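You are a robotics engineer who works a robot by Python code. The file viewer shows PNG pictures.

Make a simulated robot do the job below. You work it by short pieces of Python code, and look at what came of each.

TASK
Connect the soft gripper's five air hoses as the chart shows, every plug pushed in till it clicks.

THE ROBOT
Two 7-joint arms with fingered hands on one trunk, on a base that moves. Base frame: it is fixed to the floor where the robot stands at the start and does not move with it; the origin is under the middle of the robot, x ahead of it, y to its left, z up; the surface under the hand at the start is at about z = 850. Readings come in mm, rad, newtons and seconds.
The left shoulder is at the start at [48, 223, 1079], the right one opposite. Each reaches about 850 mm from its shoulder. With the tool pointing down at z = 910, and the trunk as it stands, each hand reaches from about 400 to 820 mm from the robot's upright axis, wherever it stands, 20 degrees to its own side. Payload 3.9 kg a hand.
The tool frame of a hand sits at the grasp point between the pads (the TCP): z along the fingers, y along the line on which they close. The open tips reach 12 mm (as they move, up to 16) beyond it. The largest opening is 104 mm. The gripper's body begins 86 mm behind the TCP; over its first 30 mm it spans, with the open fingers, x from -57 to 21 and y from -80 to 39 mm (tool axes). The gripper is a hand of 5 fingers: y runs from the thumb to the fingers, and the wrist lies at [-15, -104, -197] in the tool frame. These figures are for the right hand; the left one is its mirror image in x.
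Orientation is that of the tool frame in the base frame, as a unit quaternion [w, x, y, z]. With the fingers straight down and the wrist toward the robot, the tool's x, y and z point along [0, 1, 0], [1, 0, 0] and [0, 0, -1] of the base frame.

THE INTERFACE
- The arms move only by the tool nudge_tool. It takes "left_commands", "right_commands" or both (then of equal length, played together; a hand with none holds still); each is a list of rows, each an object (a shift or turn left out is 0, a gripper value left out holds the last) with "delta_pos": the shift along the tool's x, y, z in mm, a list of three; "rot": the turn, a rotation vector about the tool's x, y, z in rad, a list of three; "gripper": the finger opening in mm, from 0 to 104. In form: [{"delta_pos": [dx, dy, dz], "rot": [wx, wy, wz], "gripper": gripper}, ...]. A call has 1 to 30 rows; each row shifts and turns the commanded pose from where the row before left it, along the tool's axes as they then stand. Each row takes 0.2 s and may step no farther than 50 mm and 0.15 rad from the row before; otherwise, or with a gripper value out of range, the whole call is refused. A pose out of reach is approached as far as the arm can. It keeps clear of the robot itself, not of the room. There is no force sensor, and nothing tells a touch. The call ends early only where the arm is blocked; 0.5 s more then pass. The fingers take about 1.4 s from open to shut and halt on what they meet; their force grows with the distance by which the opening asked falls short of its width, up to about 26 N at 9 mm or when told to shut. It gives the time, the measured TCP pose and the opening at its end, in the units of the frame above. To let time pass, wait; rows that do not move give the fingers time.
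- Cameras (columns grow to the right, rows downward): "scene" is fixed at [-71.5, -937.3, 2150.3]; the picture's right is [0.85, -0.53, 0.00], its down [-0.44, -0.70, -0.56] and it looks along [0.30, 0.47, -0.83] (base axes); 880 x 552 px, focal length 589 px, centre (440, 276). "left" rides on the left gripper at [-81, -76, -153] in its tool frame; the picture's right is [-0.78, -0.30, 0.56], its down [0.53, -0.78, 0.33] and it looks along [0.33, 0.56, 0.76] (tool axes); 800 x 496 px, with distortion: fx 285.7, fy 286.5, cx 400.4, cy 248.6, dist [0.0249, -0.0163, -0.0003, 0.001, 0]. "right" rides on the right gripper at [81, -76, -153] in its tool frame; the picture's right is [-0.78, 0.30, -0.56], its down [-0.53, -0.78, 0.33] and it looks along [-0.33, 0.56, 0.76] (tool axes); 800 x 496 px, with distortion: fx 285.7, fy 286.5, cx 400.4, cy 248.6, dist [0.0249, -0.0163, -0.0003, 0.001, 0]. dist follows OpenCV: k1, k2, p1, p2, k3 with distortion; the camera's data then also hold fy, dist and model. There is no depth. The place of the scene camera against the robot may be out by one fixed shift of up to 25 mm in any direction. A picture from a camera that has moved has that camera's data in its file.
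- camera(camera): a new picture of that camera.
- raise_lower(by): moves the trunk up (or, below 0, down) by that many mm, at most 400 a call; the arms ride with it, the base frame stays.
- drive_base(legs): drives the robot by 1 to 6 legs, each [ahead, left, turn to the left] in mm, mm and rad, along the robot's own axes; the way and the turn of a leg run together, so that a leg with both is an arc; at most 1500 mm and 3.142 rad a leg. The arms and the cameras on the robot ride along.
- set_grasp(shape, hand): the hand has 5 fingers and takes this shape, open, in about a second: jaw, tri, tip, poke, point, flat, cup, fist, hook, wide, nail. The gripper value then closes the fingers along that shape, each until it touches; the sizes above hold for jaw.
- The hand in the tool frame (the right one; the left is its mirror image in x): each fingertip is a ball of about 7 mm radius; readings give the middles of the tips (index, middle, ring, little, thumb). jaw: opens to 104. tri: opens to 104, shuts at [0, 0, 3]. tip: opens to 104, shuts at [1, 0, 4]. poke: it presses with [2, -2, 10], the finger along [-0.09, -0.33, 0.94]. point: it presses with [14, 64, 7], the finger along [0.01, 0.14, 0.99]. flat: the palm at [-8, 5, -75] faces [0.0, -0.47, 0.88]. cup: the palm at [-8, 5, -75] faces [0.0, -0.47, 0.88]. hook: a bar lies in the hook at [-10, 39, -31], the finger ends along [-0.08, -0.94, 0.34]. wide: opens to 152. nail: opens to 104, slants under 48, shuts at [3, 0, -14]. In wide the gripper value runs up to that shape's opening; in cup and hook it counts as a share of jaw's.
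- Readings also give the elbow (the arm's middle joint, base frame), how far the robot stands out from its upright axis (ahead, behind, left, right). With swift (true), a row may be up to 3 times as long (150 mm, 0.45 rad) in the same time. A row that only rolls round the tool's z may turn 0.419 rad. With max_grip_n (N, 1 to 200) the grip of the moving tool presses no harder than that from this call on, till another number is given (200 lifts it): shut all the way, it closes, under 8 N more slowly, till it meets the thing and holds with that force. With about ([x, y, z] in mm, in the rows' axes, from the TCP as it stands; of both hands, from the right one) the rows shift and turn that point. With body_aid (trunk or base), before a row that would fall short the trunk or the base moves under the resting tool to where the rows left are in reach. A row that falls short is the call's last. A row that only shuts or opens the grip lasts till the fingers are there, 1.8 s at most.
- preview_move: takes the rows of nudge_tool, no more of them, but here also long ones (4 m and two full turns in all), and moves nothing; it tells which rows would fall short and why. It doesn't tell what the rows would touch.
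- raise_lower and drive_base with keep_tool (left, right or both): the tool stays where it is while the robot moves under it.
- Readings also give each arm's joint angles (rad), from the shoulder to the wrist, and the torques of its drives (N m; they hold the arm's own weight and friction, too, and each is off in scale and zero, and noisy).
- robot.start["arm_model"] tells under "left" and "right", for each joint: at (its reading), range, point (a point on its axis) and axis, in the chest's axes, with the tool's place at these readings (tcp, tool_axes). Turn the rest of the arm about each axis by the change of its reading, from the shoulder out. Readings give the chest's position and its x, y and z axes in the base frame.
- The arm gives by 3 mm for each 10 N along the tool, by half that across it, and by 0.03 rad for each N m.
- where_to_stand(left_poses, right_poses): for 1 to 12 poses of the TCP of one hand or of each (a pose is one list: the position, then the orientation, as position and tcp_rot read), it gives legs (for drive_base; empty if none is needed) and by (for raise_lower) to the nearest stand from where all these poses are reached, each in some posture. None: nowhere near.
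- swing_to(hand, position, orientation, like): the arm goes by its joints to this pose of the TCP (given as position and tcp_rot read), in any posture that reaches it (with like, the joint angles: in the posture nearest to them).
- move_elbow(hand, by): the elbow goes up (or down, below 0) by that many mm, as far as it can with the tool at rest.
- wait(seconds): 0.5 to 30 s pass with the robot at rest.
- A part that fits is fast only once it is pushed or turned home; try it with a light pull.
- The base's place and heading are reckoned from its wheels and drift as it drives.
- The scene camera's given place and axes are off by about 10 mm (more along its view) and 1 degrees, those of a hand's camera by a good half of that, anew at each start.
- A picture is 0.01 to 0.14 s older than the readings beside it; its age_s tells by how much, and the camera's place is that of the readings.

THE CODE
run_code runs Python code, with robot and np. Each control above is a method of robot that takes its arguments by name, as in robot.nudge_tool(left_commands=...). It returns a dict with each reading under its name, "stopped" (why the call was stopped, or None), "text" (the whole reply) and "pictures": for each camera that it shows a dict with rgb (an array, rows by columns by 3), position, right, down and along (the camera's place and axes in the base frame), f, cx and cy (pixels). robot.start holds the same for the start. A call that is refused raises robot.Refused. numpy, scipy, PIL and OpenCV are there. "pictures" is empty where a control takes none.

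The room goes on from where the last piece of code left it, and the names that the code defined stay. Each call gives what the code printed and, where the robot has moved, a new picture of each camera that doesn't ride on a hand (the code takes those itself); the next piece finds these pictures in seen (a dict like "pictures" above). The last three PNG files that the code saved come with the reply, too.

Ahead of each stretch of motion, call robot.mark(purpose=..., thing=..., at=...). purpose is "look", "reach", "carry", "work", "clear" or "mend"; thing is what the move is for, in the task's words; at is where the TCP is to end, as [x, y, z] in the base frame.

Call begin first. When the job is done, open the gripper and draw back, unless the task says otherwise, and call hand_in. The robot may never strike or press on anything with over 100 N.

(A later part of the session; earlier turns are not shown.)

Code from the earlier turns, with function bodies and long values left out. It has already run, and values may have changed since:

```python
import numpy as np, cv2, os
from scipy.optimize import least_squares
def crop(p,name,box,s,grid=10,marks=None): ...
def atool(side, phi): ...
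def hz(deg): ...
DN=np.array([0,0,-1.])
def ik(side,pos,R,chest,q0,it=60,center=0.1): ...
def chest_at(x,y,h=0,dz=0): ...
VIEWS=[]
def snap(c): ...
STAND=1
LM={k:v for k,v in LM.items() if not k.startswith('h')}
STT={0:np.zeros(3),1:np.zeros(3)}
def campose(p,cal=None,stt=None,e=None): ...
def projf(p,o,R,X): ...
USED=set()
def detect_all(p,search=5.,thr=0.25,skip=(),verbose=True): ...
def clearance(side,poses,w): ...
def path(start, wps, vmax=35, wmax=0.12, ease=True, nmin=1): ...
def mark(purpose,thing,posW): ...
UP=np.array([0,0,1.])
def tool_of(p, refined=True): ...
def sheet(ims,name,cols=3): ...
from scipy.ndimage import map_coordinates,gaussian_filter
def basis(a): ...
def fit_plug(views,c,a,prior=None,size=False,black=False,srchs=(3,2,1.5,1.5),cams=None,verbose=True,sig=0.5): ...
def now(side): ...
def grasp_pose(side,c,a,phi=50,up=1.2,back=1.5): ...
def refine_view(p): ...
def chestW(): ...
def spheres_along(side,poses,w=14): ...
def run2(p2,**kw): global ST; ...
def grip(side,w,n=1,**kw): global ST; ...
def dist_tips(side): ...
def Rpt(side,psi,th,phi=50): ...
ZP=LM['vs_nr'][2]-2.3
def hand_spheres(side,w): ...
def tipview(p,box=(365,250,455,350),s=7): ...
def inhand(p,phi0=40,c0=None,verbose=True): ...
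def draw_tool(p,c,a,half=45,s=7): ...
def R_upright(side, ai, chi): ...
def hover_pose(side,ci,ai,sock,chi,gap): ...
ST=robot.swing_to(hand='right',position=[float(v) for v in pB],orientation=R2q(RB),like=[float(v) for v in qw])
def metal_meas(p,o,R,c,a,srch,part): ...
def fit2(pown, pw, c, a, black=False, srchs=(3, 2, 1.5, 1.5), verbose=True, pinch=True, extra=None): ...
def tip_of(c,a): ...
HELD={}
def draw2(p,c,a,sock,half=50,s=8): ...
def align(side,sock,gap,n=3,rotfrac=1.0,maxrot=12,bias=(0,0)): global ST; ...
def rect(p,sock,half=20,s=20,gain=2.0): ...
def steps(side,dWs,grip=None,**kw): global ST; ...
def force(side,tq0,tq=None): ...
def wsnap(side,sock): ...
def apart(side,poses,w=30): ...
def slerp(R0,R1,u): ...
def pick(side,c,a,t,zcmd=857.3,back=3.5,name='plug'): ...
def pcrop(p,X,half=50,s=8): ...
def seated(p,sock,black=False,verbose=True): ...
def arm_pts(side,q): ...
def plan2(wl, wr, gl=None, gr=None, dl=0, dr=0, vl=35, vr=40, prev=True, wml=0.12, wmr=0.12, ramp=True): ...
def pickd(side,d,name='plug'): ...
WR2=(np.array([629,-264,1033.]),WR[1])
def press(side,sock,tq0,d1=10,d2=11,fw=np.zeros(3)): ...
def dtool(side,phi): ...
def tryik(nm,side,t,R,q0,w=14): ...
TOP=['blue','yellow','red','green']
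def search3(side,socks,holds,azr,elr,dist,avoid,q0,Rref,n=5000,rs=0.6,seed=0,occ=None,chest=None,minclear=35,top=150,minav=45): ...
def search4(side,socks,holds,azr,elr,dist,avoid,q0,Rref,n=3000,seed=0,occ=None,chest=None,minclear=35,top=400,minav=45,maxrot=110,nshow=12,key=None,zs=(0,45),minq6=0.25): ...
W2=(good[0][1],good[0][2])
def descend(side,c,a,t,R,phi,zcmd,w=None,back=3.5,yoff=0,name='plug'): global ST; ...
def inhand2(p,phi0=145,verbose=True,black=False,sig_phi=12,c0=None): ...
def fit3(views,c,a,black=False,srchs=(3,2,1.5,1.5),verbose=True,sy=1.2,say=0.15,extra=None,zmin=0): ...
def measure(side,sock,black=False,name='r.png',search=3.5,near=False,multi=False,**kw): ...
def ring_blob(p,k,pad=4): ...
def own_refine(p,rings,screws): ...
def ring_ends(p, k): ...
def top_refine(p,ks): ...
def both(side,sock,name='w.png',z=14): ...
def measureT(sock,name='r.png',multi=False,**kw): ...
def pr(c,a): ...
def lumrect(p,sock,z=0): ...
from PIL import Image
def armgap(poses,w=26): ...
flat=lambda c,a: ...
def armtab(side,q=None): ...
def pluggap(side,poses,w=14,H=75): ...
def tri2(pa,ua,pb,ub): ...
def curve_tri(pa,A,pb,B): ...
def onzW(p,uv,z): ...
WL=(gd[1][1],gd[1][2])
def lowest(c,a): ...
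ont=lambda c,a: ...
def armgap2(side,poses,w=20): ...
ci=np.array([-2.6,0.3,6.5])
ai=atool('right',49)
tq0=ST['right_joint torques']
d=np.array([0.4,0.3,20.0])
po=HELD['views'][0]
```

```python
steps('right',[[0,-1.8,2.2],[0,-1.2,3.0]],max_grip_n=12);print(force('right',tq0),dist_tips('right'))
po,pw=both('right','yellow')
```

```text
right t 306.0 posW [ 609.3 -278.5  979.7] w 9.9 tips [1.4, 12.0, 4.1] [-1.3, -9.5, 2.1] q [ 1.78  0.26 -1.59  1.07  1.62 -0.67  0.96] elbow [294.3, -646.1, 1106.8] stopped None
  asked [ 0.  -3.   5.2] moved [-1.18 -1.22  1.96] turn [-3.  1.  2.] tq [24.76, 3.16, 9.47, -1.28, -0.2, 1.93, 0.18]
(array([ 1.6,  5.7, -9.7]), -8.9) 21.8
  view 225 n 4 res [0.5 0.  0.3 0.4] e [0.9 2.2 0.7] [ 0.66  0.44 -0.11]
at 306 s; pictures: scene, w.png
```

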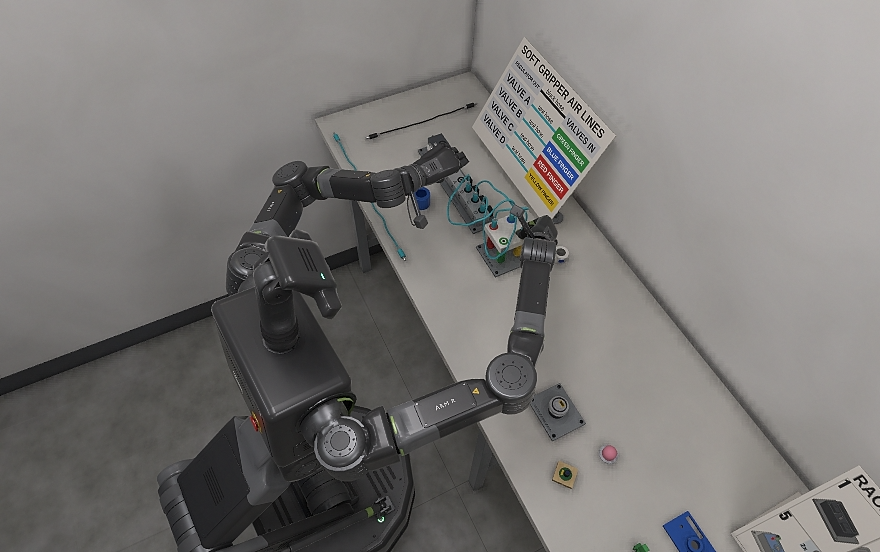

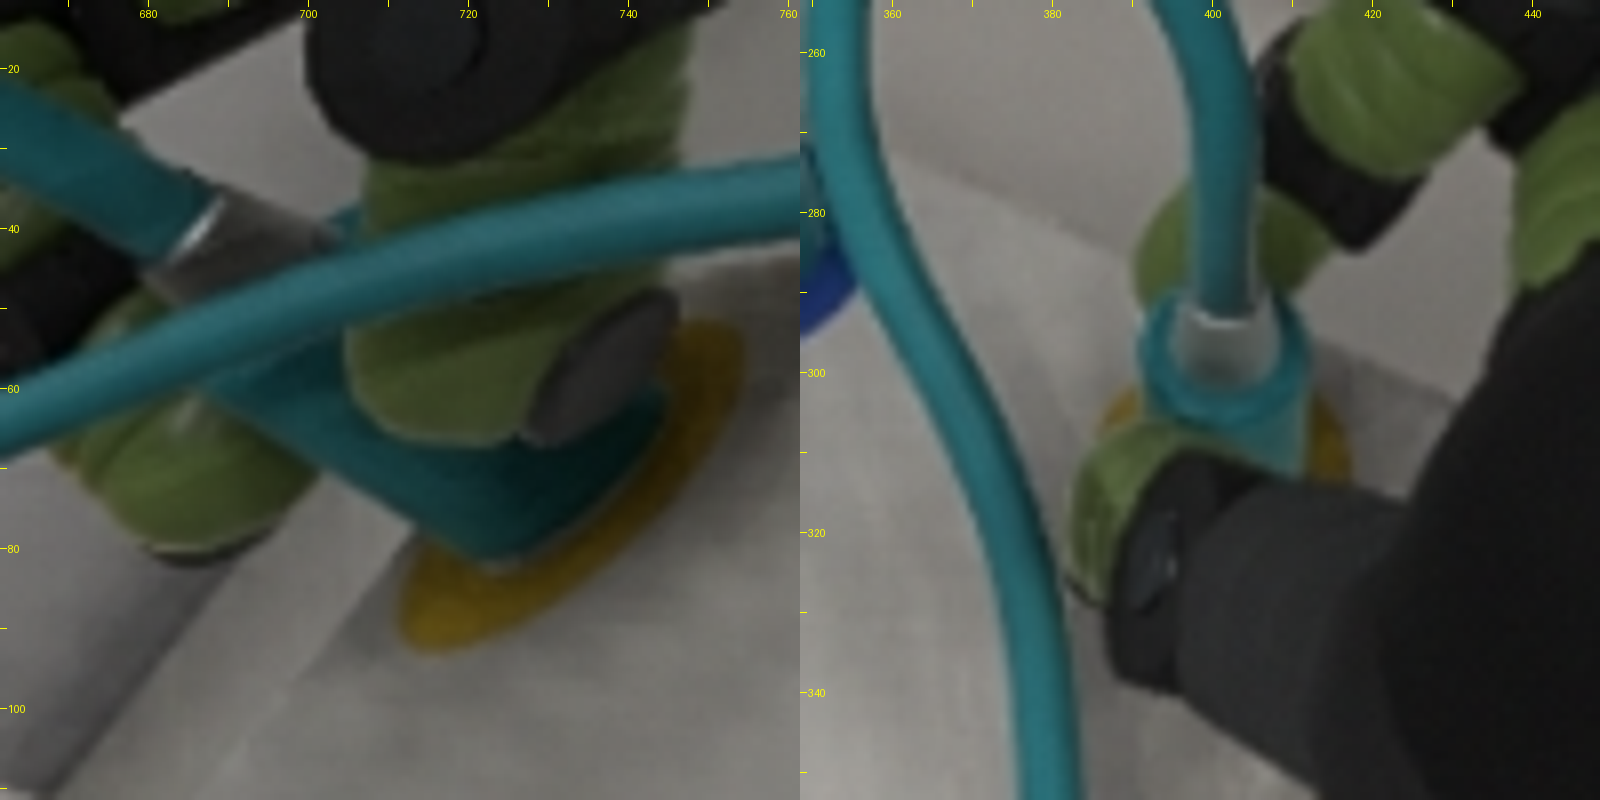

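```python
USED.add('yellow')
print(STT,STAND)
sc=snap('scene');crop(sc,None,(310,80,500,280),7).save('c.png')
```

```text
{0: array([0., 0., 0.]), 1: array([-2.527,  7.23 ,  0.004])} 1
at 306 s; pictures: c.png
```

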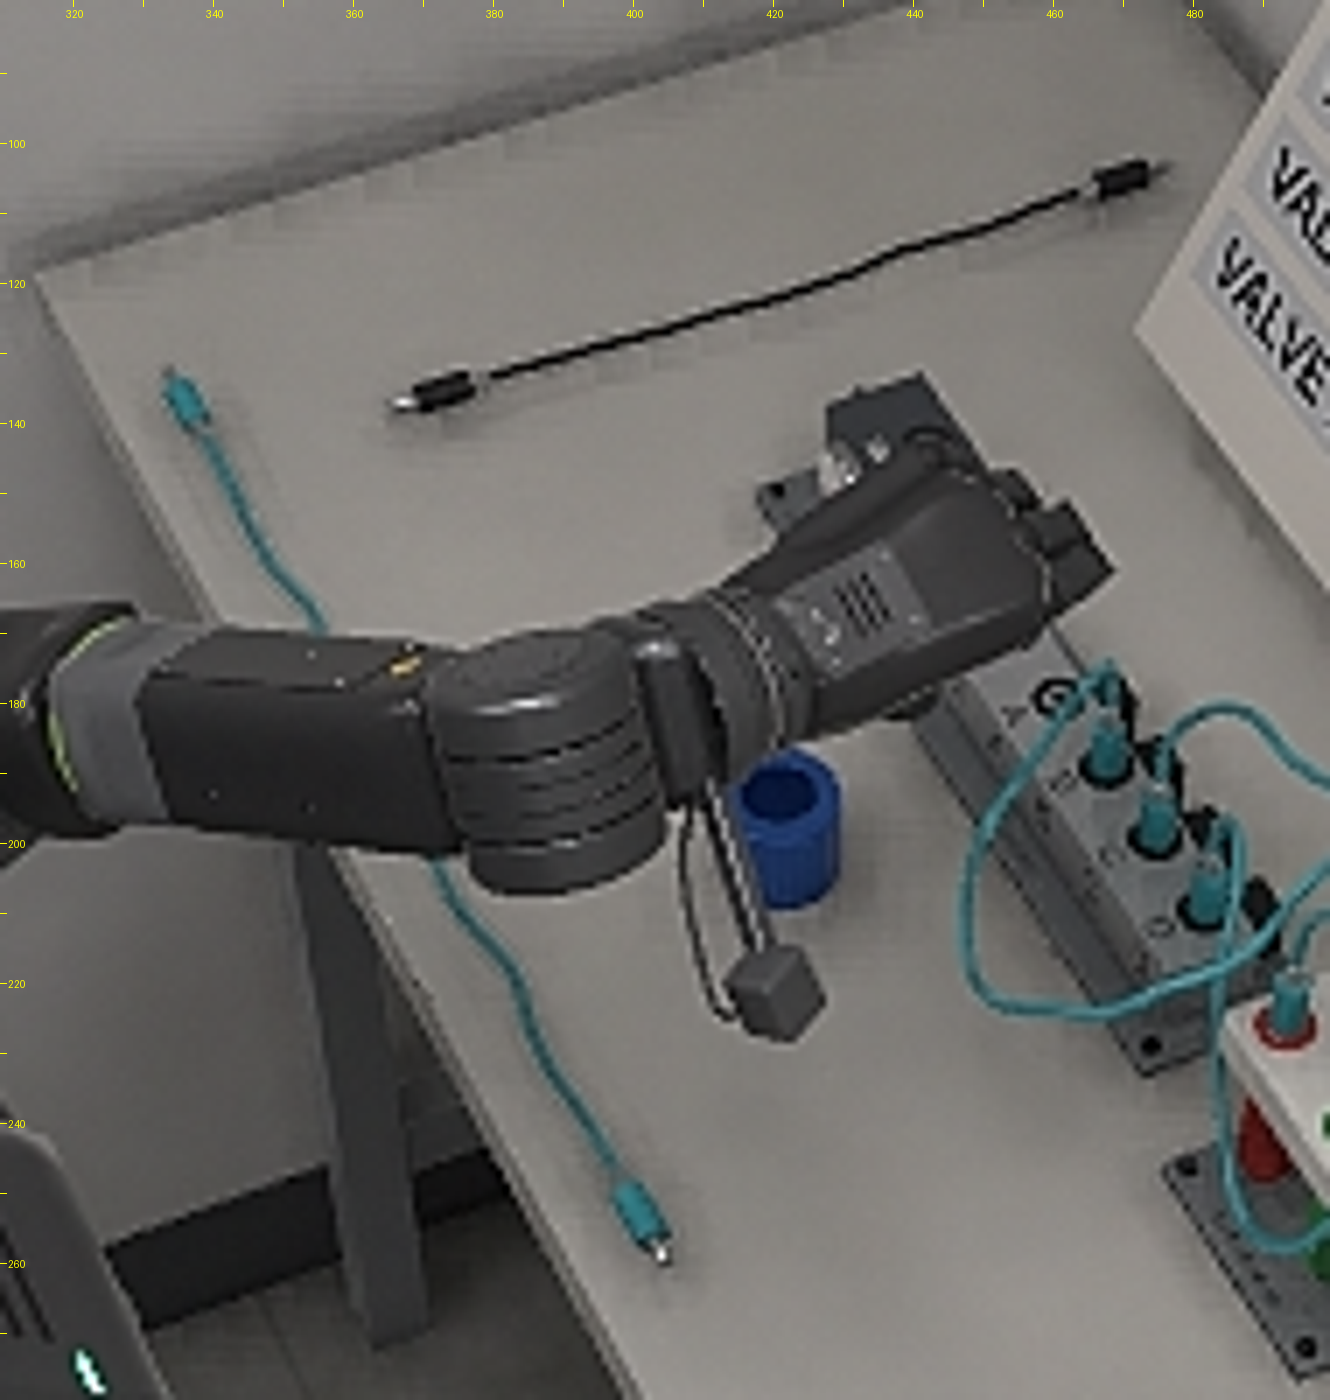

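```python
def loc(sc,uv_rear,uv_front):
    r_=onzW(sc,uv_rear,ZP);f_=onzW(sc,uv_front,ZP);a=f_-r_;a/=np.linalg.norm(a);return (r_+f_)/2,a
PL={}
for k,ur,uf,blk in[('h1b',(398.7,249),(403,256.5),False),('h1a',(337.5,139.5),(334.5,133.5),False),('bn',(377,134),(368.5,136.5),True),('bf',(465.5,106.3),(473.5,103.8),True)]:
    c0,a0=loc(sc,ur,uf);print(k,end=' ');PL[k]=fit_plug([sc],c0,a0,prior=flat,black=blk,srchs=(2,1.5,1.2))
def best_ik(side,ps,ch,q0s):
    r=[ik(side,*ps,ch,q0,it=60) for q0 in q0s];return max(r,key=lambda x:x[2]-10*(x[1]>2))
Q0={'right':[[1.8,0.25,-1.6,1.3,1.0,-1.0,1.0],[2.2,0.3,-1.8,1.9,1.5,-1.6,1.9]],'left':[[1.4,0.7,-1.1,1.8,0.7,-0.9,-0.3],[1.8,0.3,-1.6,1.4,1.0,-1.2,1.0]]}
for x,y,h in[(-77,-350,0),(-77,-200,0),(-50,-100,0),(-20,0,0),(0,100,0),(-77,-150,0.35),(-50,-50,0.35),(-20,50,0.35),(-50,0,-0.35),(-20,150,-0.35),(0,250,-0.35)]:
    ch=chest_at(x,y,h);out=[]
    for side,ps in[('right',grasp_pose('right',*PL['h1b'])),('right',hover_pose('right',ci,ai,'green',55,0)),('left',grasp_pose('left',*PL['h1a'])),('left',hover_pose('left',ci*[-1,1,1],atool('left',48),'A',-25,0))]:
        q,e,m,pts=best_ik(side,ps,ch,Q0[side]);out.append('%5.2f(q6 %.1f,el z %d)'%(m if e<2 else -e,q[5],pts[3][2]))
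    print((x,y,h),*out)
```

```text
h1b plug [ 352.64 -101.18  856.15] [-0.083 -0.997  0.   ] az -94.8 n [35] rms 0.2 sd [0.29 1.   0.3  0.73 0.41] 
h1a plug [403.61 393.19 856.15] [ 0.104  0.995 -0.   ] az 84.1 n [26] rms 0.29 sd [0.57 3.96 0.3  1.13 0.49] 
bn plug [505.53 333.33 856.14] [-0.994  0.11   0.   ] az 173.7 n [34] rms 0.28 sd [0.85 0.51 0.3  1.15 0.67] 
bf plug [839.86 294.26 856.14] [ 0.993 -0.116 -0.   ] az -6.7 n [33] rms 0.39 sd [1.12 0.54 0.3  1.24 0.74] 
(-77, -350, 0) -445.22(q6 -2.0,el z 1023)  0.59(q6 -1.4,el z 1090)  1.02(q6 -0.6,el z 1068)  0.82(q6 -1.2,el z 1021)
(-77, -200, 0) -101.96(q6 -2.0,el z 1093)  0.75(q6 -1.3,el z 1083)  0.62(q6 -1.0,el z 1069)  0.54(q6 -1.5,el z 1003)
(-50, -100, 0)  0.06(q6 -1.9,el z 1165)  0.60(q6 -1.2,el z 1061)  0.33(q6 -1.4,el z 1062)  0.35(q6 -1.7,el z 1000)
(-20, 0, 0)  0.22(q6 -1.8,el z 1208)  0.54(q6 -1.0,el z 1085)  0.13(q6 -1.7,el z 1052)  0.22(q6 -1.8,el z 1007)
(0, 100, 0)  0.19(q6 -1.7,el z 1226)  0.63(q6 -0.9,el z 1083)  0.08(q6 -1.9,el z 1134)  0.19(q6 -1.8,el z 1022)
(-77, -150, 0.35)  0.15(q6 -1.9,el z 1183)  0.42(q6 -1.3,el z 1086)  0.79(q6 -1.2,el z 1036)  0.37(q6 -1.3,el z 1021)
(-50, -50, 0.35)  0.24(q6 -1.8,el z 1217)  0.36(q6 -1.1,el z 1080)  0.55(q6 -1.5,el z 1043)  0.19(q6 -1.4,el z 1027)
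(-20, 50, 0.35)  0.11(q6 -1.7,el z 1228)  0.41(q6 -0.9,el z 1068)  0.32(q6 -1.7,el z 1088) -44.37(q6 -1.5,el z 1031)
(-50, 0, -0.35)  0.06(q6 -1.9,el z 1152)  0.98(q6 -0.9,el z 1082)  0.01(q6 -1.6,el z 1093)  0.25(q6 -1.8,el z 837)
(-20, 150, -0.35)  0.27(q6 -1.7,el z 1193)  1.14(q6 -0.8,el z 1079) -27.20(q6 -2.0,el z 1142)  0.13(q6 -1.9,el z 882)
(0, 250, -0.35)  0.23(q6 -1.8,el z 1158)  1.10(q6 -0.9,el z 1074)  0.09(q6 -1.8,el z 1224)  0.11(q6 -1.9,el z 1031)
at 306 s; pictures: none, as the robot has not moved
```

```python
for x,y,h in[(-77,-350,0),(-77,-250,0),(-77,-180,0),(-77,-120,0),(-77,-250,0.25),(-77,-180,0.25),(-90,-250,0.45),(-100,-180,0.45)]:
    ch=chest_at(x,y,h);out=[]
    for side,ps in[('right',grasp_pose('right',*PL['h1b'],phi=f)) for f in(25,35,42,50)]+[('right',hover_pose('right',ci,ai,'green',95,0)),('left',WL),('left',grasp_pose('left',np.array([400,70,856.]),hz(108))),('left',hover_pose('left',ci*[-1,1,1],atool('left',48),'A',-25,0)),('right',WR2)]:
        q,e,m,pts=best_ik(side,ps,ch,Q0[side]);out.append('%6.2f(%.1f)'%(m if e<2 else -e,q[5]))
    print((x,y,h),*out)
print(ST['stands out'],WR2[0])
```

```text
(-77, -350, 0) -287.41(-1.9) -371.97(-2.0) -409.66(-2.0) -445.22(-2.0)   0.74(-0.8)   0.45(-1.2)   0.17(-1.8)   0.82(-1.2)   0.63(-0.7)
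(-77, -250, 0) -30.96(-1.8) -109.80(-2.0) -157.19(-2.0) -208.94(-2.0)   0.98(-0.8)   0.49(-1.5)   0.18(-1.8)   0.62(-1.4)   0.90(-0.6)
(-77, -180, 0)   0.15(-1.7)   0.04(-1.8) -15.54(-1.9) -62.08(-2.0)   1.07(-0.9)   0.45(-1.6)   0.21(-1.8)   0.51(-1.5)   0.88(-0.5)
(-77, -120, 0)   0.30(-1.7)   0.19(-1.8)   0.12(-1.8)   0.04(-1.9)   1.10(-0.9)   0.41(-1.6)   0.22(-1.8)   0.44(-1.6)   0.87(-0.4)
(-77, -250, 0.25)   0.20(-1.7)   0.10(-1.9)   0.03(-1.9) -34.48(-2.0)   0.81(-0.8)   0.69(-1.3)   0.26(-1.8)   0.72(-1.3)   0.68(-0.7)
(-77, -180, 0.25)   0.32(-1.7)   0.24(-1.8)   0.17(-1.8)   0.08(-1.9)   0.82(-0.8)   0.58(-1.4)   0.24(-1.8)   0.58(-1.4)   0.64(-0.6)
(-90, -250, 0.45)   0.30(-1.7)   0.21(-1.8)   0.14(-1.9)   0.05(-2.0)   0.70(-0.8)   0.50(-1.1)   0.29(-1.7)   0.36(-1.1)   0.56(-0.8)
(-100, -180, 0.45)   0.33(-1.7)   0.27(-1.7)   0.21(-1.8)   0.14(-1.9)   0.76(-0.8)   0.30(-1.2)   0.23(-1.8)   0.19(-1.1)   0.57(-0.6)
[736.0, 413.0, 547.0, 353.0] [ 629. -264. 1033.]
at 306 s; pictures: none, as the robot has not moved
```

```python
po=snap('right');pw=snap('left')
for p in(po,pw): detect_all(p,4,verbose=False);refine_view(p)
crop(pw,None,(560,0,800,160),6).save('a.png');crop(po,None,(300,210,450,470),6).save('b.png')
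```

```text
view 228 n 7 res [0.5 1.3 0.1 0.3 2.  0.5 0.5] e [-0.3 -0.2  1.2] [0.16 0.42 0.22]
  view 229 n 5 res [0.5 0.2 0.4 2.6 0.3] e [1.3 1.6 0.6] [ 0.81  0.57 -0.24]
at 306 s; pictures: a.png, b.png
```

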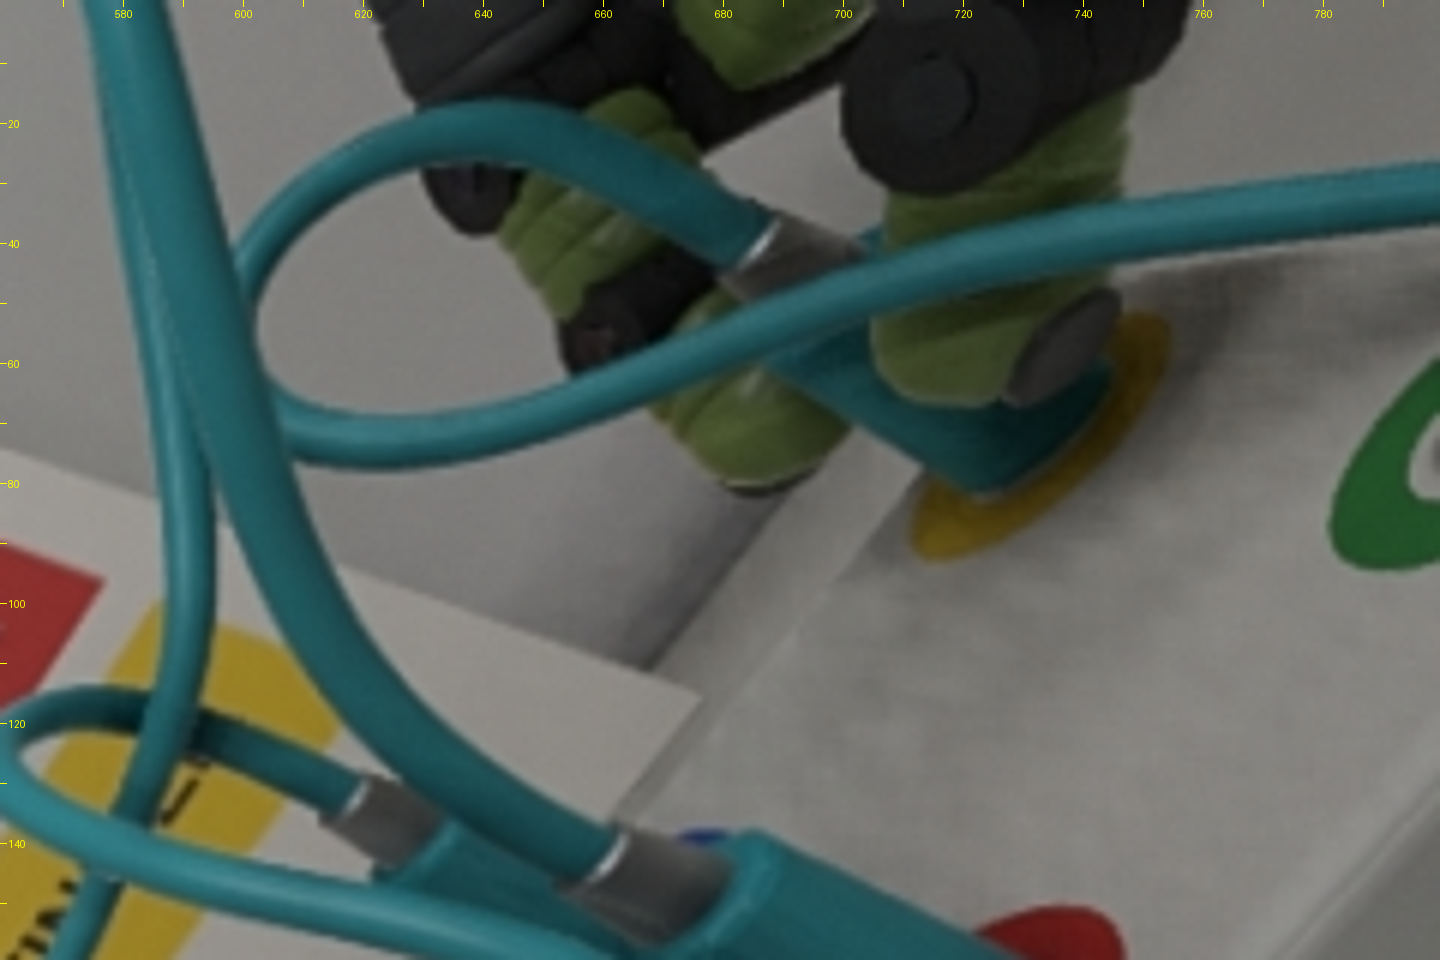

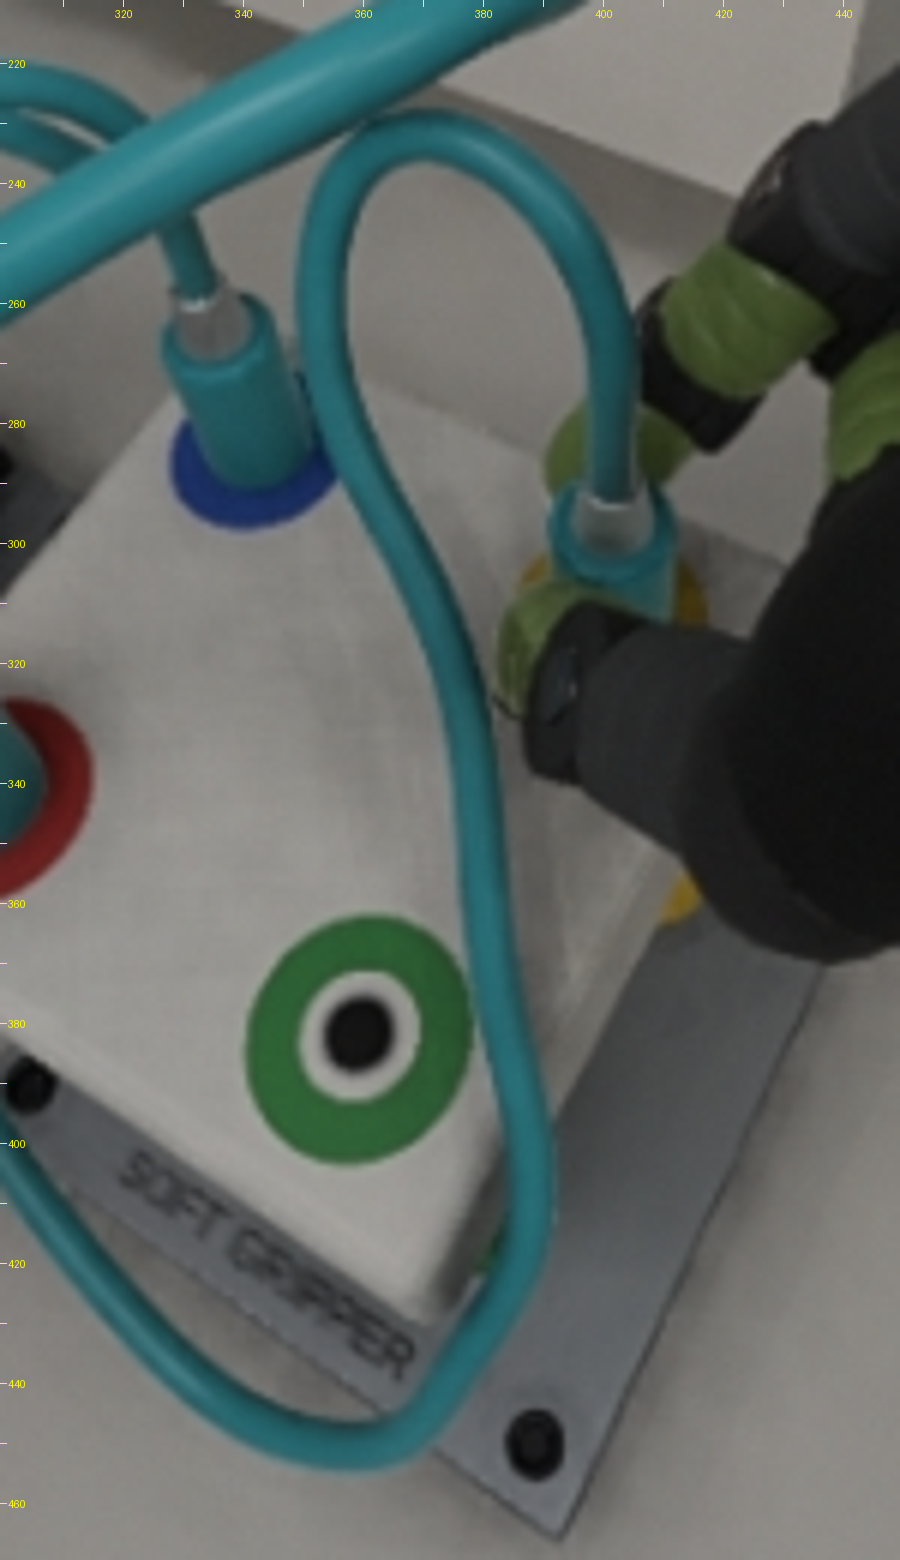

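```python
curve_tri(po,[(353,260),(358,285),(372,308),(378,335),(380,360),(384,385),(388,405),(384,423)],pw,[(600,50),(605,68),(622,73),(645,69),(680,57),(720,43),(760,35.5),(799,32),(850,30)])
```

```text
(353, 260) [ 607. -254. 1017.] 0.1 [621.  73.]
(358, 285) [ 598. -260. 1007.] 0.2 [652.  66.]
(372, 308) [ 593. -270.  995.] 0.1 [691.  53.]
(378, 335) [ 582. -278.  986.] 0.2 [733.  41.]
(380, 360) [ 572. -283.  976.] 0.2 [772.  34.]
(384, 385) [ 562. -289.  965.] 0.3 [812.  31.]
(388, 405) [ 554. -295.  958.] 0.7 [837.  31.]
(384, 423) [ 546. -296.  958.] 1.0 [845.  30.]
at 306 s; pictures: none, as the robot has not moved
```

```python
cP,aP=PL['h1b'];pg,Rg=grasp_pose('left',cP,aP,phi=141,up=0,back=4.5)
q,e,m,pts=ik('left',pg,Rg,chestW(),ST['left_joint angles']);print('pick',q.round(2),round(e,1),round(m,2),pts[3].round(),pts[5].round(),clearance('left',[(pg+UP*2,Rg)],26),armtab('left',q))
ciL=np.array([-3,-2,7.5]);aiL=atool('left',145)
phL,RhL=hover_pose('left',ciL,aiL,'green',8,15)
CL=[(np.array([385,-200,895.]),Rpt('left',-100,3,141)),(np.array([435,-300,930.]),Rpt('left',-118,25,141)),(np.array([470,-330,985.]),Rpt('left',-140,60,141)),(np.array([515,-300,1005.]),Rpt('left',-160,85,141)),(phL,RhL)]
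pp=path((pg+UP*30,Rg),CL,vmax=30,wmax=0.11);q_=q;E=[]
for i,ps in enumerate(pp):
    q_,e,m,pts=ik('left',*ps,chestW(),q_,center=0.03);E.append(np.linspace(pts[3],pts[5],6))
    if i%3==0: print(i,q_.round(2),round(e,1),round(m,2),pts[3].round(),pts[5].round(),armtab('left',q_))
print(len(pp),clearance('left',pp,14),pluggap('left',pp),pluggap('left',[hover_pose('left',ciL,aiL,'green',8,-12)]))
E=np.concatenate(E);AV=spheres_along('left',pp,20)
hosez=np.array([[564,-221,1040],[590,-260,1090],[620,-260,1080],[607,-254,1017],[611,-278,1010],[582,-278,986],[530,-280,930]],float)
avoid=(np.r_[AV[0],E,hosez],np.r_[AV[1],[50]*len(E),[20]*len(hosez)])
holds=[[hover_pose('left',ciL,aiL,'green',8,g) for g in(2,10)]]
gd=search4('right',['green'],holds,(-125,-102),(18,32),(190,260),avoid,ST['right_joint angles'],W2[1],n=1500,minav=45,seed=2,zs=(0,35),key=lambda o:o[0]+o[8]*0.002-o[10]*0.003,nshow=8)
```

```text
pick [ 0.62  1.49 -0.71  2.1   1.7  -0.55  0.54] 0.0 0.42 [   0.  196. 1052.] [ 261.   50. 1003.] {'table': (1.4, 0, 1)} {}
0 [ 0.69  1.46 -0.66  2.13  1.66 -0.66  0.64] 0.0 0.39 [   7.  195. 1047.] [ 265.   37. 1034.] {}
3 [ 0.88  1.13 -0.72  2.13  1.34 -0.93  0.88] 0.0 0.38 [ 83. 161. 977.] [ 298.  -42. 1043.] {}
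6 [ 1.23  0.8  -0.95  2.    1.21 -1.19  0.84] 0.0 0.51 [187.  96. 980.] [ 345. -140. 1084.] {}
9 [ 1.54  0.62 -1.2   1.84  1.23 -1.25  0.69] 0.0 0.67 [ 244.   48. 1041.] [ 373. -212. 1129.] {}
12 [ 1.74  0.52 -1.37  1.79  1.2  -1.26  0.55] 0.0 0.72 [ 263.   19. 1094.] [ 367. -258. 1160.] {}
15 [ 1.85  0.46 -1.46  1.78  1.14 -1.26  0.36] 0.0 0.74 [ 269.   -1. 1127.] [ 358. -286. 1174.] {}
18 [ 1.83  0.52 -1.46  1.84  1.   -1.17  0.12] 0.0 0.67 [ 261.   18. 1120.] [ 352. -268. 1165.] {}
21 [ 1.73  0.63 -1.4   1.84  0.91 -0.97 -0.25] 0.0 0.67 [ 245.   49. 1089.] [ 368. -222. 1143.] {}
24 {'table': (29.5, 0, 1), 'stand': (37.0, 22, 1)} {'red': (32, 28)} {'yellow': (38, 41), 'red': (25, 28)}
0 t [ 668. -348. 1095.] z [ 0.83  0.49 -0.27] mm/px 0.44 el 21 az -103 d 191 [ 517. -445. 1031.] clr 122 los 11 av 56 q [ 1.7  0.4 -1.6  1.1  0.3  0.4  0.4] [ 281. -691. 1087.] rot 13
1 t [ 665. -338. 1092.] z [ 0.74  0.6  -0.32] mm/px 0.45 el 23 az -103 d 195 [ 519. -447. 1037.] clr 116 los 10 av 50 q [ 1.8  0.4 -1.7  0.9  0.5  0.6  0.5] [ 286. -674. 1103.] rot 8
2 t [ 685. -366. 1045.] z [ 0.76  0.42 -0.5 ] mm/px 0.46 el 20 az -104 d 193 [ 514. -448. 1028.] clr 97 los 11 av 59 q [ 1.9  0.4 -1.9  1.   0.6  0.4  0.6] [ 282. -683. 1121.] rot 12
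3 t [ 680. -335. 1046.] z [ 0.55  0.56 -0.62] mm/px 0.47 el 31 az -103 d 198 [ 520. -436. 1064.] clr 83 los 5 av 46 q [ 1.5  0.2 -0.7  0.8  1.9 -0.8 -1.3] [ 294. -611. 1016.] rot 23
4 t [ 692. -380.  998.] z [ 0.53  0.45 -0.72] mm/px 0.42 el 27 az -103 d 193 [ 518. -440. 1050.] clr 93 los 8 av 46 q [ 1.4  0.3 -1.   0.9  1.7 -0.5 -0.8] [ 282. -663. 1010.] rot 40
5 t [ 667. -360. 1072.] z [ 0.77  0.55 -0.33] mm/px 0.47 el 18 az -105 d 194 [ 508. -450. 1021.] clr 120 los 12 av 62 q [ 1.6  0.4 -1.5  1.   0.4  0.4  0.5] [ 278. -698. 1066.] rot 12
6 t [ 679. -375. 1044.] z [ 0.74  0.42 -0.53] mm/px 0.47 el 22 az -107 d 199 [ 504. -449. 1034.] clr 107 los 11 av 53 q [ 1.9  0.4 -1.9  1.1  0.7  0.3  0.5] [ 276. -697. 1121.] rot 17
7 t [ 672. -329. 1059.] z [ 0.47  0.81 -0.36] mm/px 0.44 el 25 az -103 d 190 [ 519. -440. 1041.] clr 87 los 9 av 52 q [ 1.7  0.3 -1.7  0.7  0.7  0.7  1. ] [ 296. -638. 1065.] rot 40
1765
at 306 s; pictures: none, as the robot has not moved
```

```python
W3=(gd[6][1],gd[6][2])
mark('clear','plug in the yellow port',W3[0])
steps('right',[[0,1.2,-3.5],[0,0.5,-2.5],[0,0,0]],grip=[0,14,25])
tr,Rr=now('right');t,R=now('left')
wr=[(tr-hz(96)*45+UP*18,Rr),(np.array([655,-372,1030.]),slerp(Rr,W3[1],0.45)),W3]
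wl=[(np.array([430,-95,1020.]),slerp(R,Rg,0.5)),(pg+UP*22,Rg)]
p2=plan2(wl,wr,gl=26,gr=26,dl=0,vl=35,vr=30,wml=0.13,wmr=0.13,ramp=False)
print(pluggap('right',p2[3],w=26))
```

```text
right t 308.0 posW [ 610.3 -280.9  980.9] w 28.1 tips [-0.4, 20.2, 3.1] [-0.4, -20.3, 3.8] q [ 1.78  0.26 -1.58  1.07  1.61 -0.67  0.96] elbow [290.5, -643.6, 1105.7] stopped None
  asked [ 0.   1.7 -6. ] moved [-0.65 -0.67 -0.54] turn [ 7. -4. -5.] tq [18.84, -0.8, 6.45, -0.04, 0.02, 1.01, -0.04]
16 rows; L {'table': (21.4, 12, 1)} R {'stand': (14.6, 0, 1)} hands apart 180 at 0
every row is in reach
{'yellow': (6, 9)}
at 308 s; pictures: scene
```

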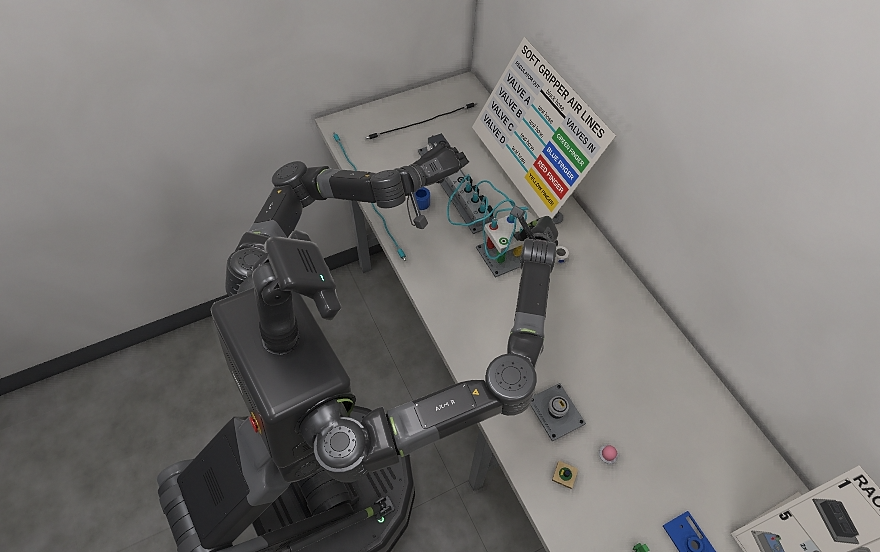

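```python
mark('reach','plug of the last teal hose',pg+UP*22)
run2(p2)
po=snap('left');t,R=tool_of(po)
c,a=fit_plug([po],cP,aP,prior=flat,srchs=(5,3,2,1.5))
sheet([draw2(po,c,a,c)],'r.png')
pw=wsnap('right','none');seated(pw,'yellow');seated(pw,'red');seated(pw,'blue')
Image.fromarray(pw['rgb'][:300,:400]).resize((1400,1050),Image.LANCZOS).save('a.png')
```

```text
left t 311.8 posW [353.6 -94.2 879.3] w 27.0 tips [-1.2, 19.8, 3.8] [-0.9, -20.8, 2.9] q [ 0.68  1.51 -0.7   2.11  1.74 -0.59  0.55] elbow [0.2, 188.4, 1058.8] stopped None
  err [ 1.2 -0.8 -4.7] [-0. -3. -3.]
right t 311.8 posW [ 679.4 -375.4 1043.4] w 28.3 tips [-0.3, 20.6, 4.2] [-0.3, -21.5, 2.8] q [ 1.41  0.37 -0.95  1.08  1.9  -0.43 -1.3 ] elbow [273.2, -686.2, 1005.0] stopped None
  err [ 2.4 -2.1 -2.1] [-2. -3. -2.]
plug [ 352.85 -104.94  855.59] [-0.104 -0.995  0.004] az -96.0 n [36] rms 1.25 sd [0.33 0.31 0.82 0.37 0.34] 
  view 231 n 1 res [0.4] e [ 1.3 -0.3  1.8] [-0.25 -1.92 -0.01]
yellow gap -0.15 axis [-0.04   0.007 -0.999]
red gap 0.68 axis [-0.017  0.017 -1.   ]
blue gap -1.36 axis [-0.004  0.025 -1.   ]
at 312 s; pictures: scene, r.png, a.png
```

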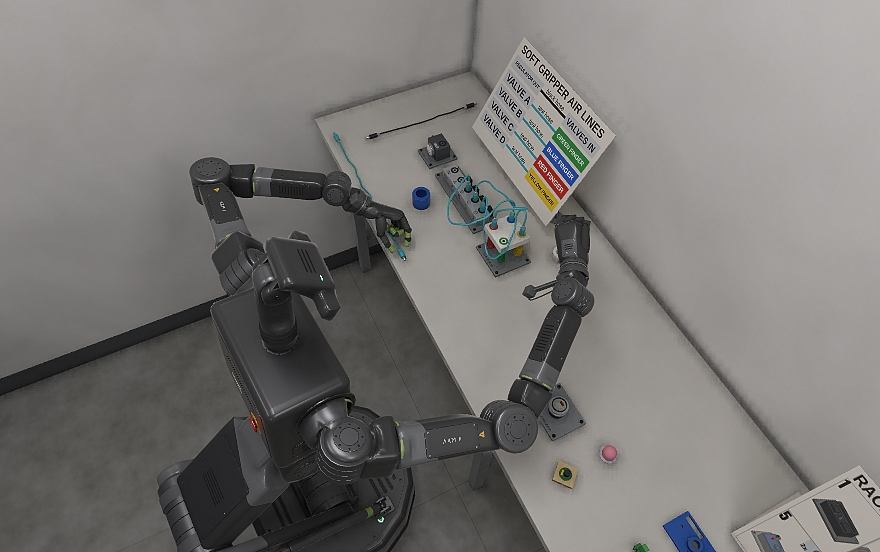

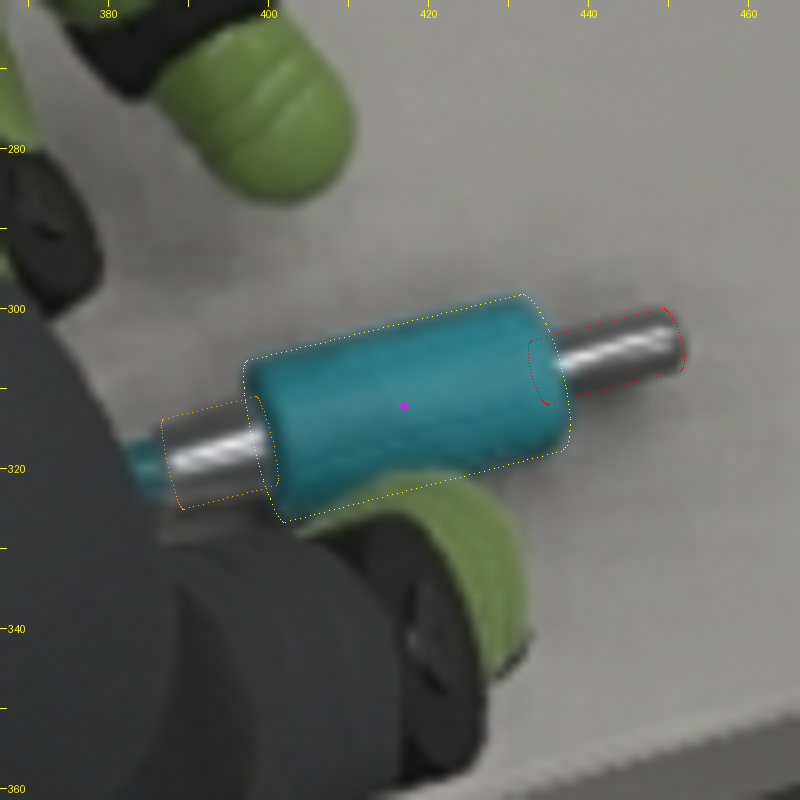

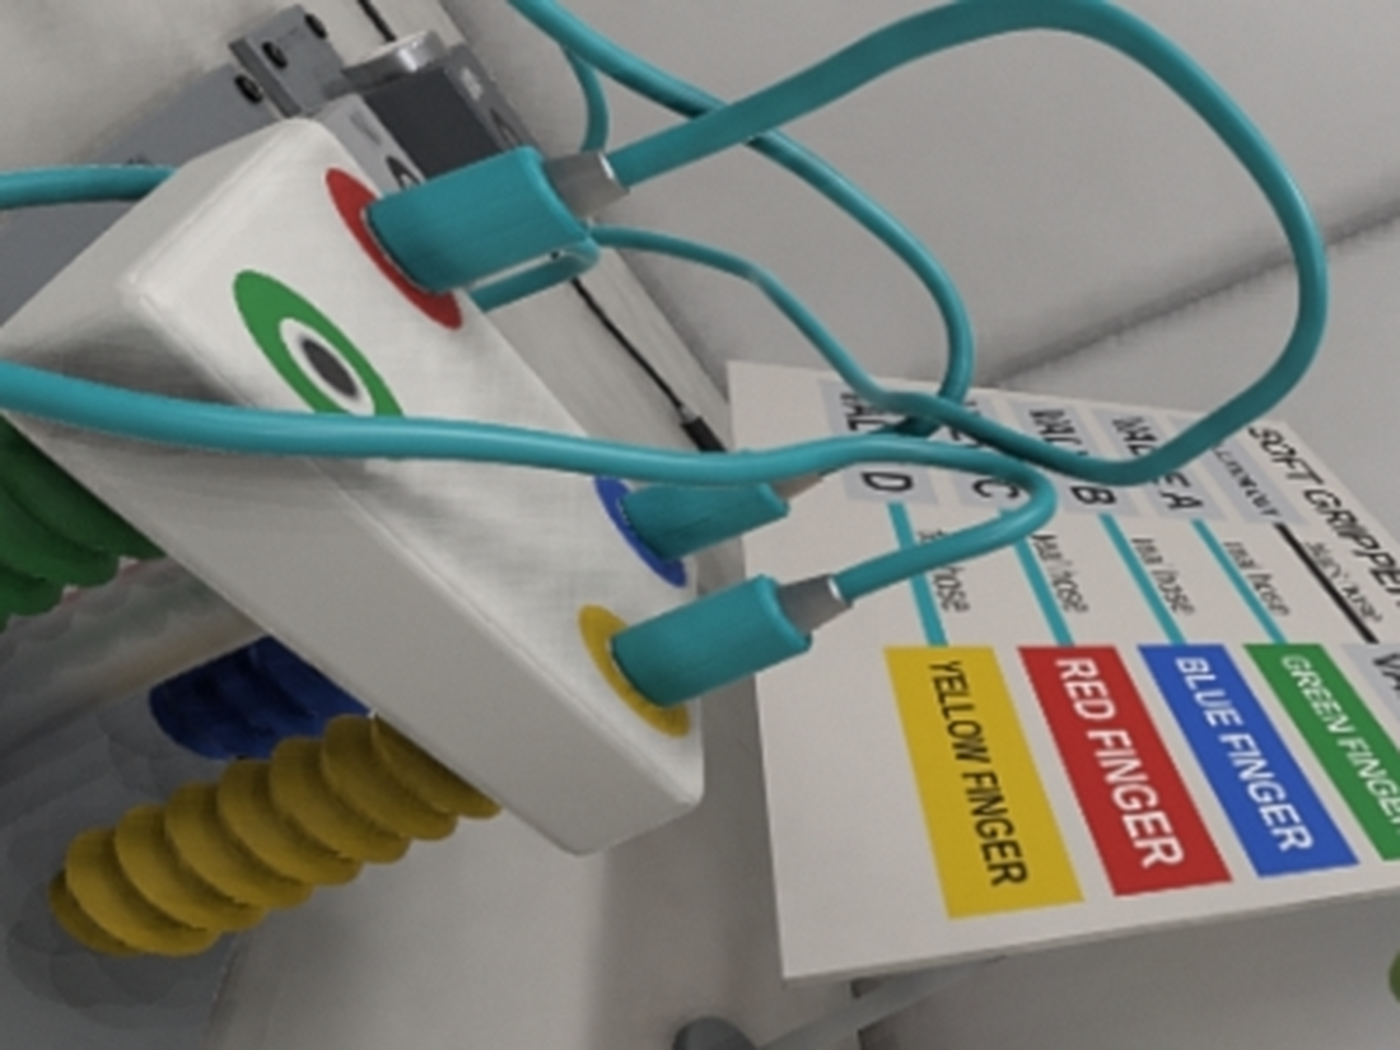

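```python
def ringfit(p,k):
    # centre of the coloured ring from its outer edge, wherever that shows against the white plate
    o,R=campose(p);X=LM[k];th=np.linspace(0,6.283,90,endpoint=False);P=X+12*np.c_[np.cos(th),np.sin(th),0*th]
    uv=projf(p,o,R,P)[0];tg=np.roll(uv,-1,0)-np.roll(uv,1,0);n=np.c_[tg[:,1],-tg[:,0]];n/=np.linalg.norm(n,axis=1)[:,None];c0=projf(p,o,R,X)[0][0];n*=np.sign(((uv-c0)*n).sum(1))[:,None]
    ss=np.arange(-4,4.01,0.2);XY=uv[:,None]+n[:,None]*ss[None,:,None]
    r,g,b=[map_coordinates(p['rgb'][...,i].astype('f4'),[XY[...,1],XY[...,0]],order=1,mode='nearest') for i in range(3)]
    s={'red':r-(g+b)/2,'green':g-(r+b)/2-np.abs(r-b)*0.5,'blue':b-(r+g)/2,'yellow':(r+g)/2-b}[k];teal=(b-r)/(b+10)
    rows=[];ok=[]
    for i in range(len(th)):
        hi=s[i,:16].max()
        if hi<25 or abs(s[i,-3])>0.2*hi or teal[i,-3]>0.15 or (k!='blue' and teal[i,10]>0.45): continue
        j=np.where(s[i]>hi/2)[0].max()
        if j>=len(ss)-3: continue
        x=ss[j]+0.2*(s[i,j]-hi/2)/(s[i,j]-s[i,j+1]);rows.append([n[i,0],n[i,1],1,x])
    A=np.array(rows)
    if len(A)<25: return None
    sol=least_squares(lambda v:np.r_[(A[:,:3]@v-A[:,3])/0.2,v[2]/0.3],np.zeros(3),loss='soft_l1');return c0+sol.x[:2],len(A),sol.x.round(2)
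def shoulder(p,k):
    P=LM[k];o,R=campose(p)
    def pr(c,a):
        x=c+a*((P[2]-c[2])/a[2]);return [(x[0]-P[0])/0.05,(x[1]-P[1])/0.05,a[0]/0.03,a[1]/0.03]
    mid=projf(p,o,R,P+UP*8)[0][0];upv=projf(p,o,R,P+UP*20)[0][0]-mid;old=p.get('mask');p['mask']=lambda pt:(pt-mid)@upv<0
    c,a=fit_plug([p],P+UP*12.4,DN,prior=pr,srchs=(2.5,2,1.5),verbose=False);p['mask']=old;return round(c[2]-P[2]+12.6,2),len(p['edges'])
for q in(pw,VIEWS[228],VIEWS[211] if VIEWS[211]['cam']=='right' else VIEWS[209],VIEWS[195],VIEWS[187]):
    print(q['id'],q['cam']);q=dict(q);q['obs']=dict(q.get('obs',{}))
    for k in TOP:
        r=ringfit(q,k)
        if r: q['obs'][k]=r[0];print('   ',k,r[1:])
    refine_view(q);print('   ',{k:shoulder(q,k) for k in('red','blue','yellow')})
sheet([pcrop(pw,LM[k]+UP*12) for k in('red','yellow')],'r.png')
```

```text
231 right
    blue (52, array([-0.89,  0.22, -0.13]))
    yellow (71, array([-0.53,  0.8 , -0.14]))
    red (67, array([-0.5 ,  1.11, -0.13]))
    green (58, array([ 0.27,  2.07, -0.05]))
  view 231 n 5 res [0.9 2.3 0.2 0.4 1.6] e [-2.3  4.   0.2] [ 0.2  -2.98 -1.75]
    {'red': (np.float64(26.2), 23), 'blue': (np.float64(25.24), 19), 'yellow': (np.float64(25.21), 28)}
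228 right
    blue (51, array([ 0.52, -0.9 ,  0.41]))
    red (68, array([-0.14, -0.19, -0.04]))
    green (75, array([-0.05,  0.07, -0.18]))
  view 228 n 9 res [0.2 1.4 1.5 0.3 1.8 1.  0.3 4.5 0.2] e [ 0.5 -1.5  2. ] [0.24 1.04 1.08]
    {'red': (np.float64(24.68), 22), 'blue': (np.float64(23.37), 16), 'yellow': (np.float64(38.8), 15)}
211 right
    blue (47, array([-0.05,  0.29, -0.3 ]))
    red (68, array([-0.21,  0.2 , -0.05]))
    green (62, array([-0.15,  0.48, -0.19]))
  view 211 n 3 res [0.3 0.7 0.3] e [ 0.3 -0.2 -1. ] [ 0.04 -0.13  0.22]
    {'red': (np.float64(23.14), 17), 'blue': (np.float64(30.58), 4), 'yellow': (np.float64(35.92), 10)}
195 right
    blue (73, array([-0.03, -0.03, -0.26]))
    yellow (90, array([-0.12,  0.04, -0.18]))
    red (66, array([-0.03,  0.04, -0.09]))
    green (69, array([ 0.05,  0.22, -0.1 ]))
  view 195 n 5 res [0.5 0.8 0.7 0.3 0.2] e [0.2 1.  0.5] [ 0.42 -2.07 -1.94]
    {'red': (np.float64(25.47), 27), 'blue': (np.float64(24.7), 27), 'yellow': (np.float64(25.0), 0)}
187 right
    blue (73, array([-0.41, -0.28, -0.27]))
    yellow (90, array([-0.26, -0.15, -0.22]))
    red (40, array([-0.62, -0.8 ,  0.19]))
    green (61, array([-0.2 , -0.1 , -0.12]))
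  view 187 n 4 res [1.4 0.5 0.3 2.4] e [-0.6  1.1  0.9] [-0.3  -2.47 -1.25]
    {'red': (np.float64(25.45), 10), 'blue': (np.float64(24.44), 26), 'yellow': (np.float64(25.0), 0)}
at 312 s; pictures: r.png
```

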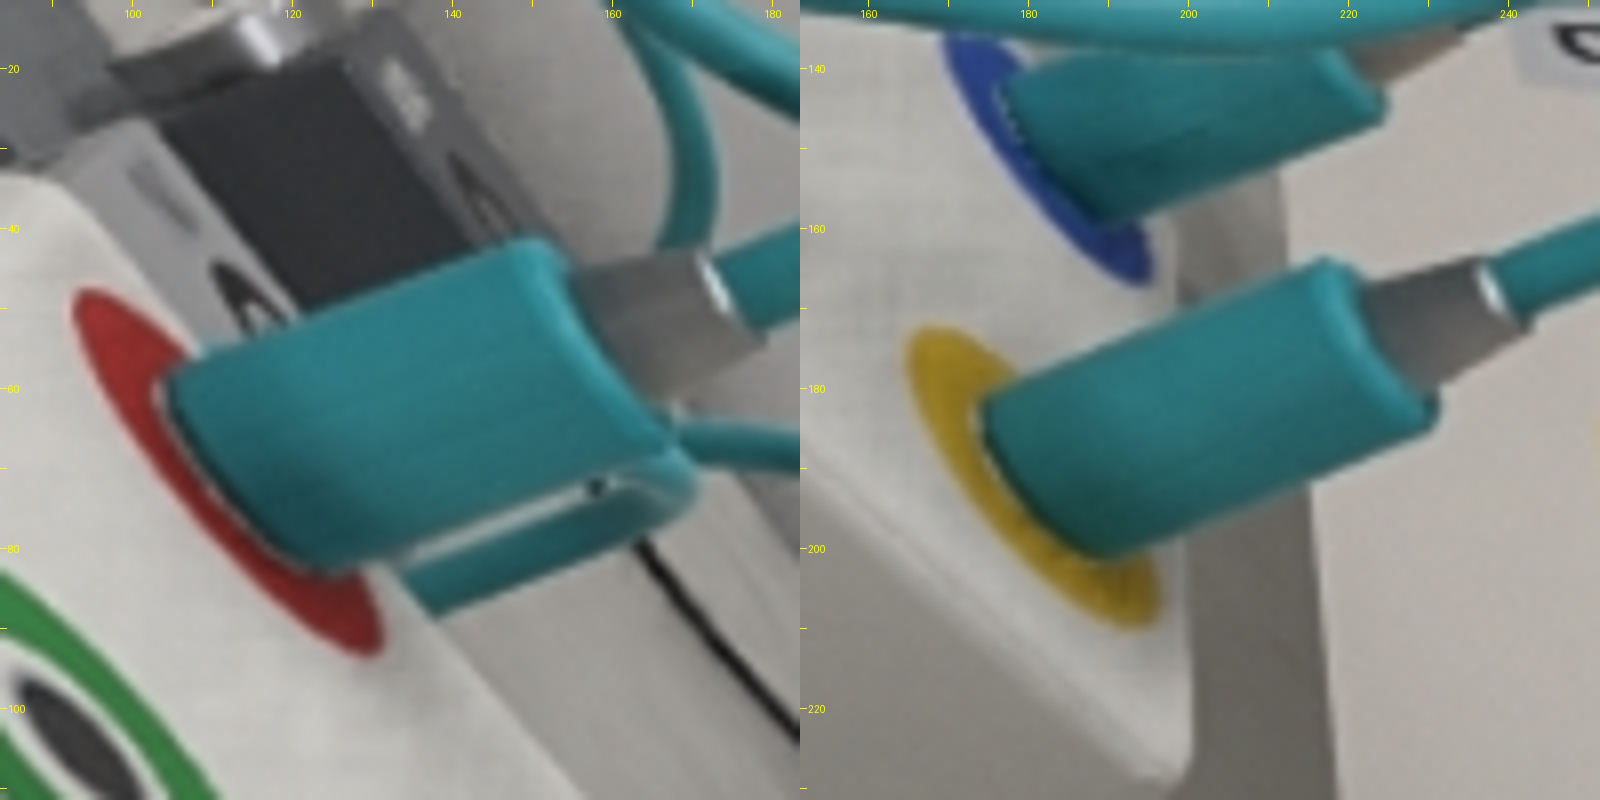

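```python
descend('left',c,a,t,R,141,857.0,w=22,back=4,yoff=-0.3,name='plug of the last teal hose')
grip('left',0,n=6,max_grip_n=6);print('D',dist_tips('left'))
p0=snap('left')
if dist_tips('left')>21:
    mark('carry','plug of the last teal hose to the green port',LM['green']+UP*45)
    steps('left',[UP*4,UP*8,UP*9,UP*9],max_grip_n=13);print('D',dist_tips('left'))
po=snap('left');t,R=tool_of(po)
sheet([pcrop(p0,tool_of(p0)[0]),pcrop(po,t)],'r.png',2)
inhand2(p0,141);inhand2(po,141)
```

```text
down [ -0.6  -3.5 -19.4]
left t 313.3 posW [351.5 -98.1 861.5] w 21.3 tips [-0.1, 17.9, 4.2] [-1.0, -18.2, 2.7] q [ 0.65  1.48 -0.72  2.1   1.72 -0.57  0.52] elbow [4.3, 189.9, 1051.2] stopped None
(array([ 1.3, -0.1,  2.1]), 2.7)
left t 315.1 posW [351.5 -98.1 861.1] w 10.2 tips [-0.9, 11.5, 3.3] [-2.0, -11.9, 3.2] q [ 0.65  1.48 -0.72  2.09  1.72 -0.57  0.52] elbow [2.4, 187.9, 1050.5] stopped None
D 23.4
left t 316.4 posW [352.3 -97.6 891. ] w 0.0 tips [-2.0, 6.6, 4.8] [0.6, -7.4, 3.7] q [ 0.7   1.5  -0.68  2.11  1.75 -0.64  0.56] elbow [2.0, 191.1, 1059.9] stopped None
  asked [ 0.  0. 30.] moved [ 0.65  0.03 31.79] turn [ 2. -1. -2.] tq [7.03, 9.76, 6.19, 0.06, 0.2, 1.14, -0.08]
D 14.3
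in hand c [-1.3  0.1  9.9] a [-0.641  0.023  0.767] phi 129.9 along 5.0 out 4.4 score 22.4
in hand c [-2.3 -0.4  5.5] a [-0.777  0.     0.629] phi 141.0 along 2.0 out -0.0 score -0.0
at 316 s; pictures: scene, r.png
```

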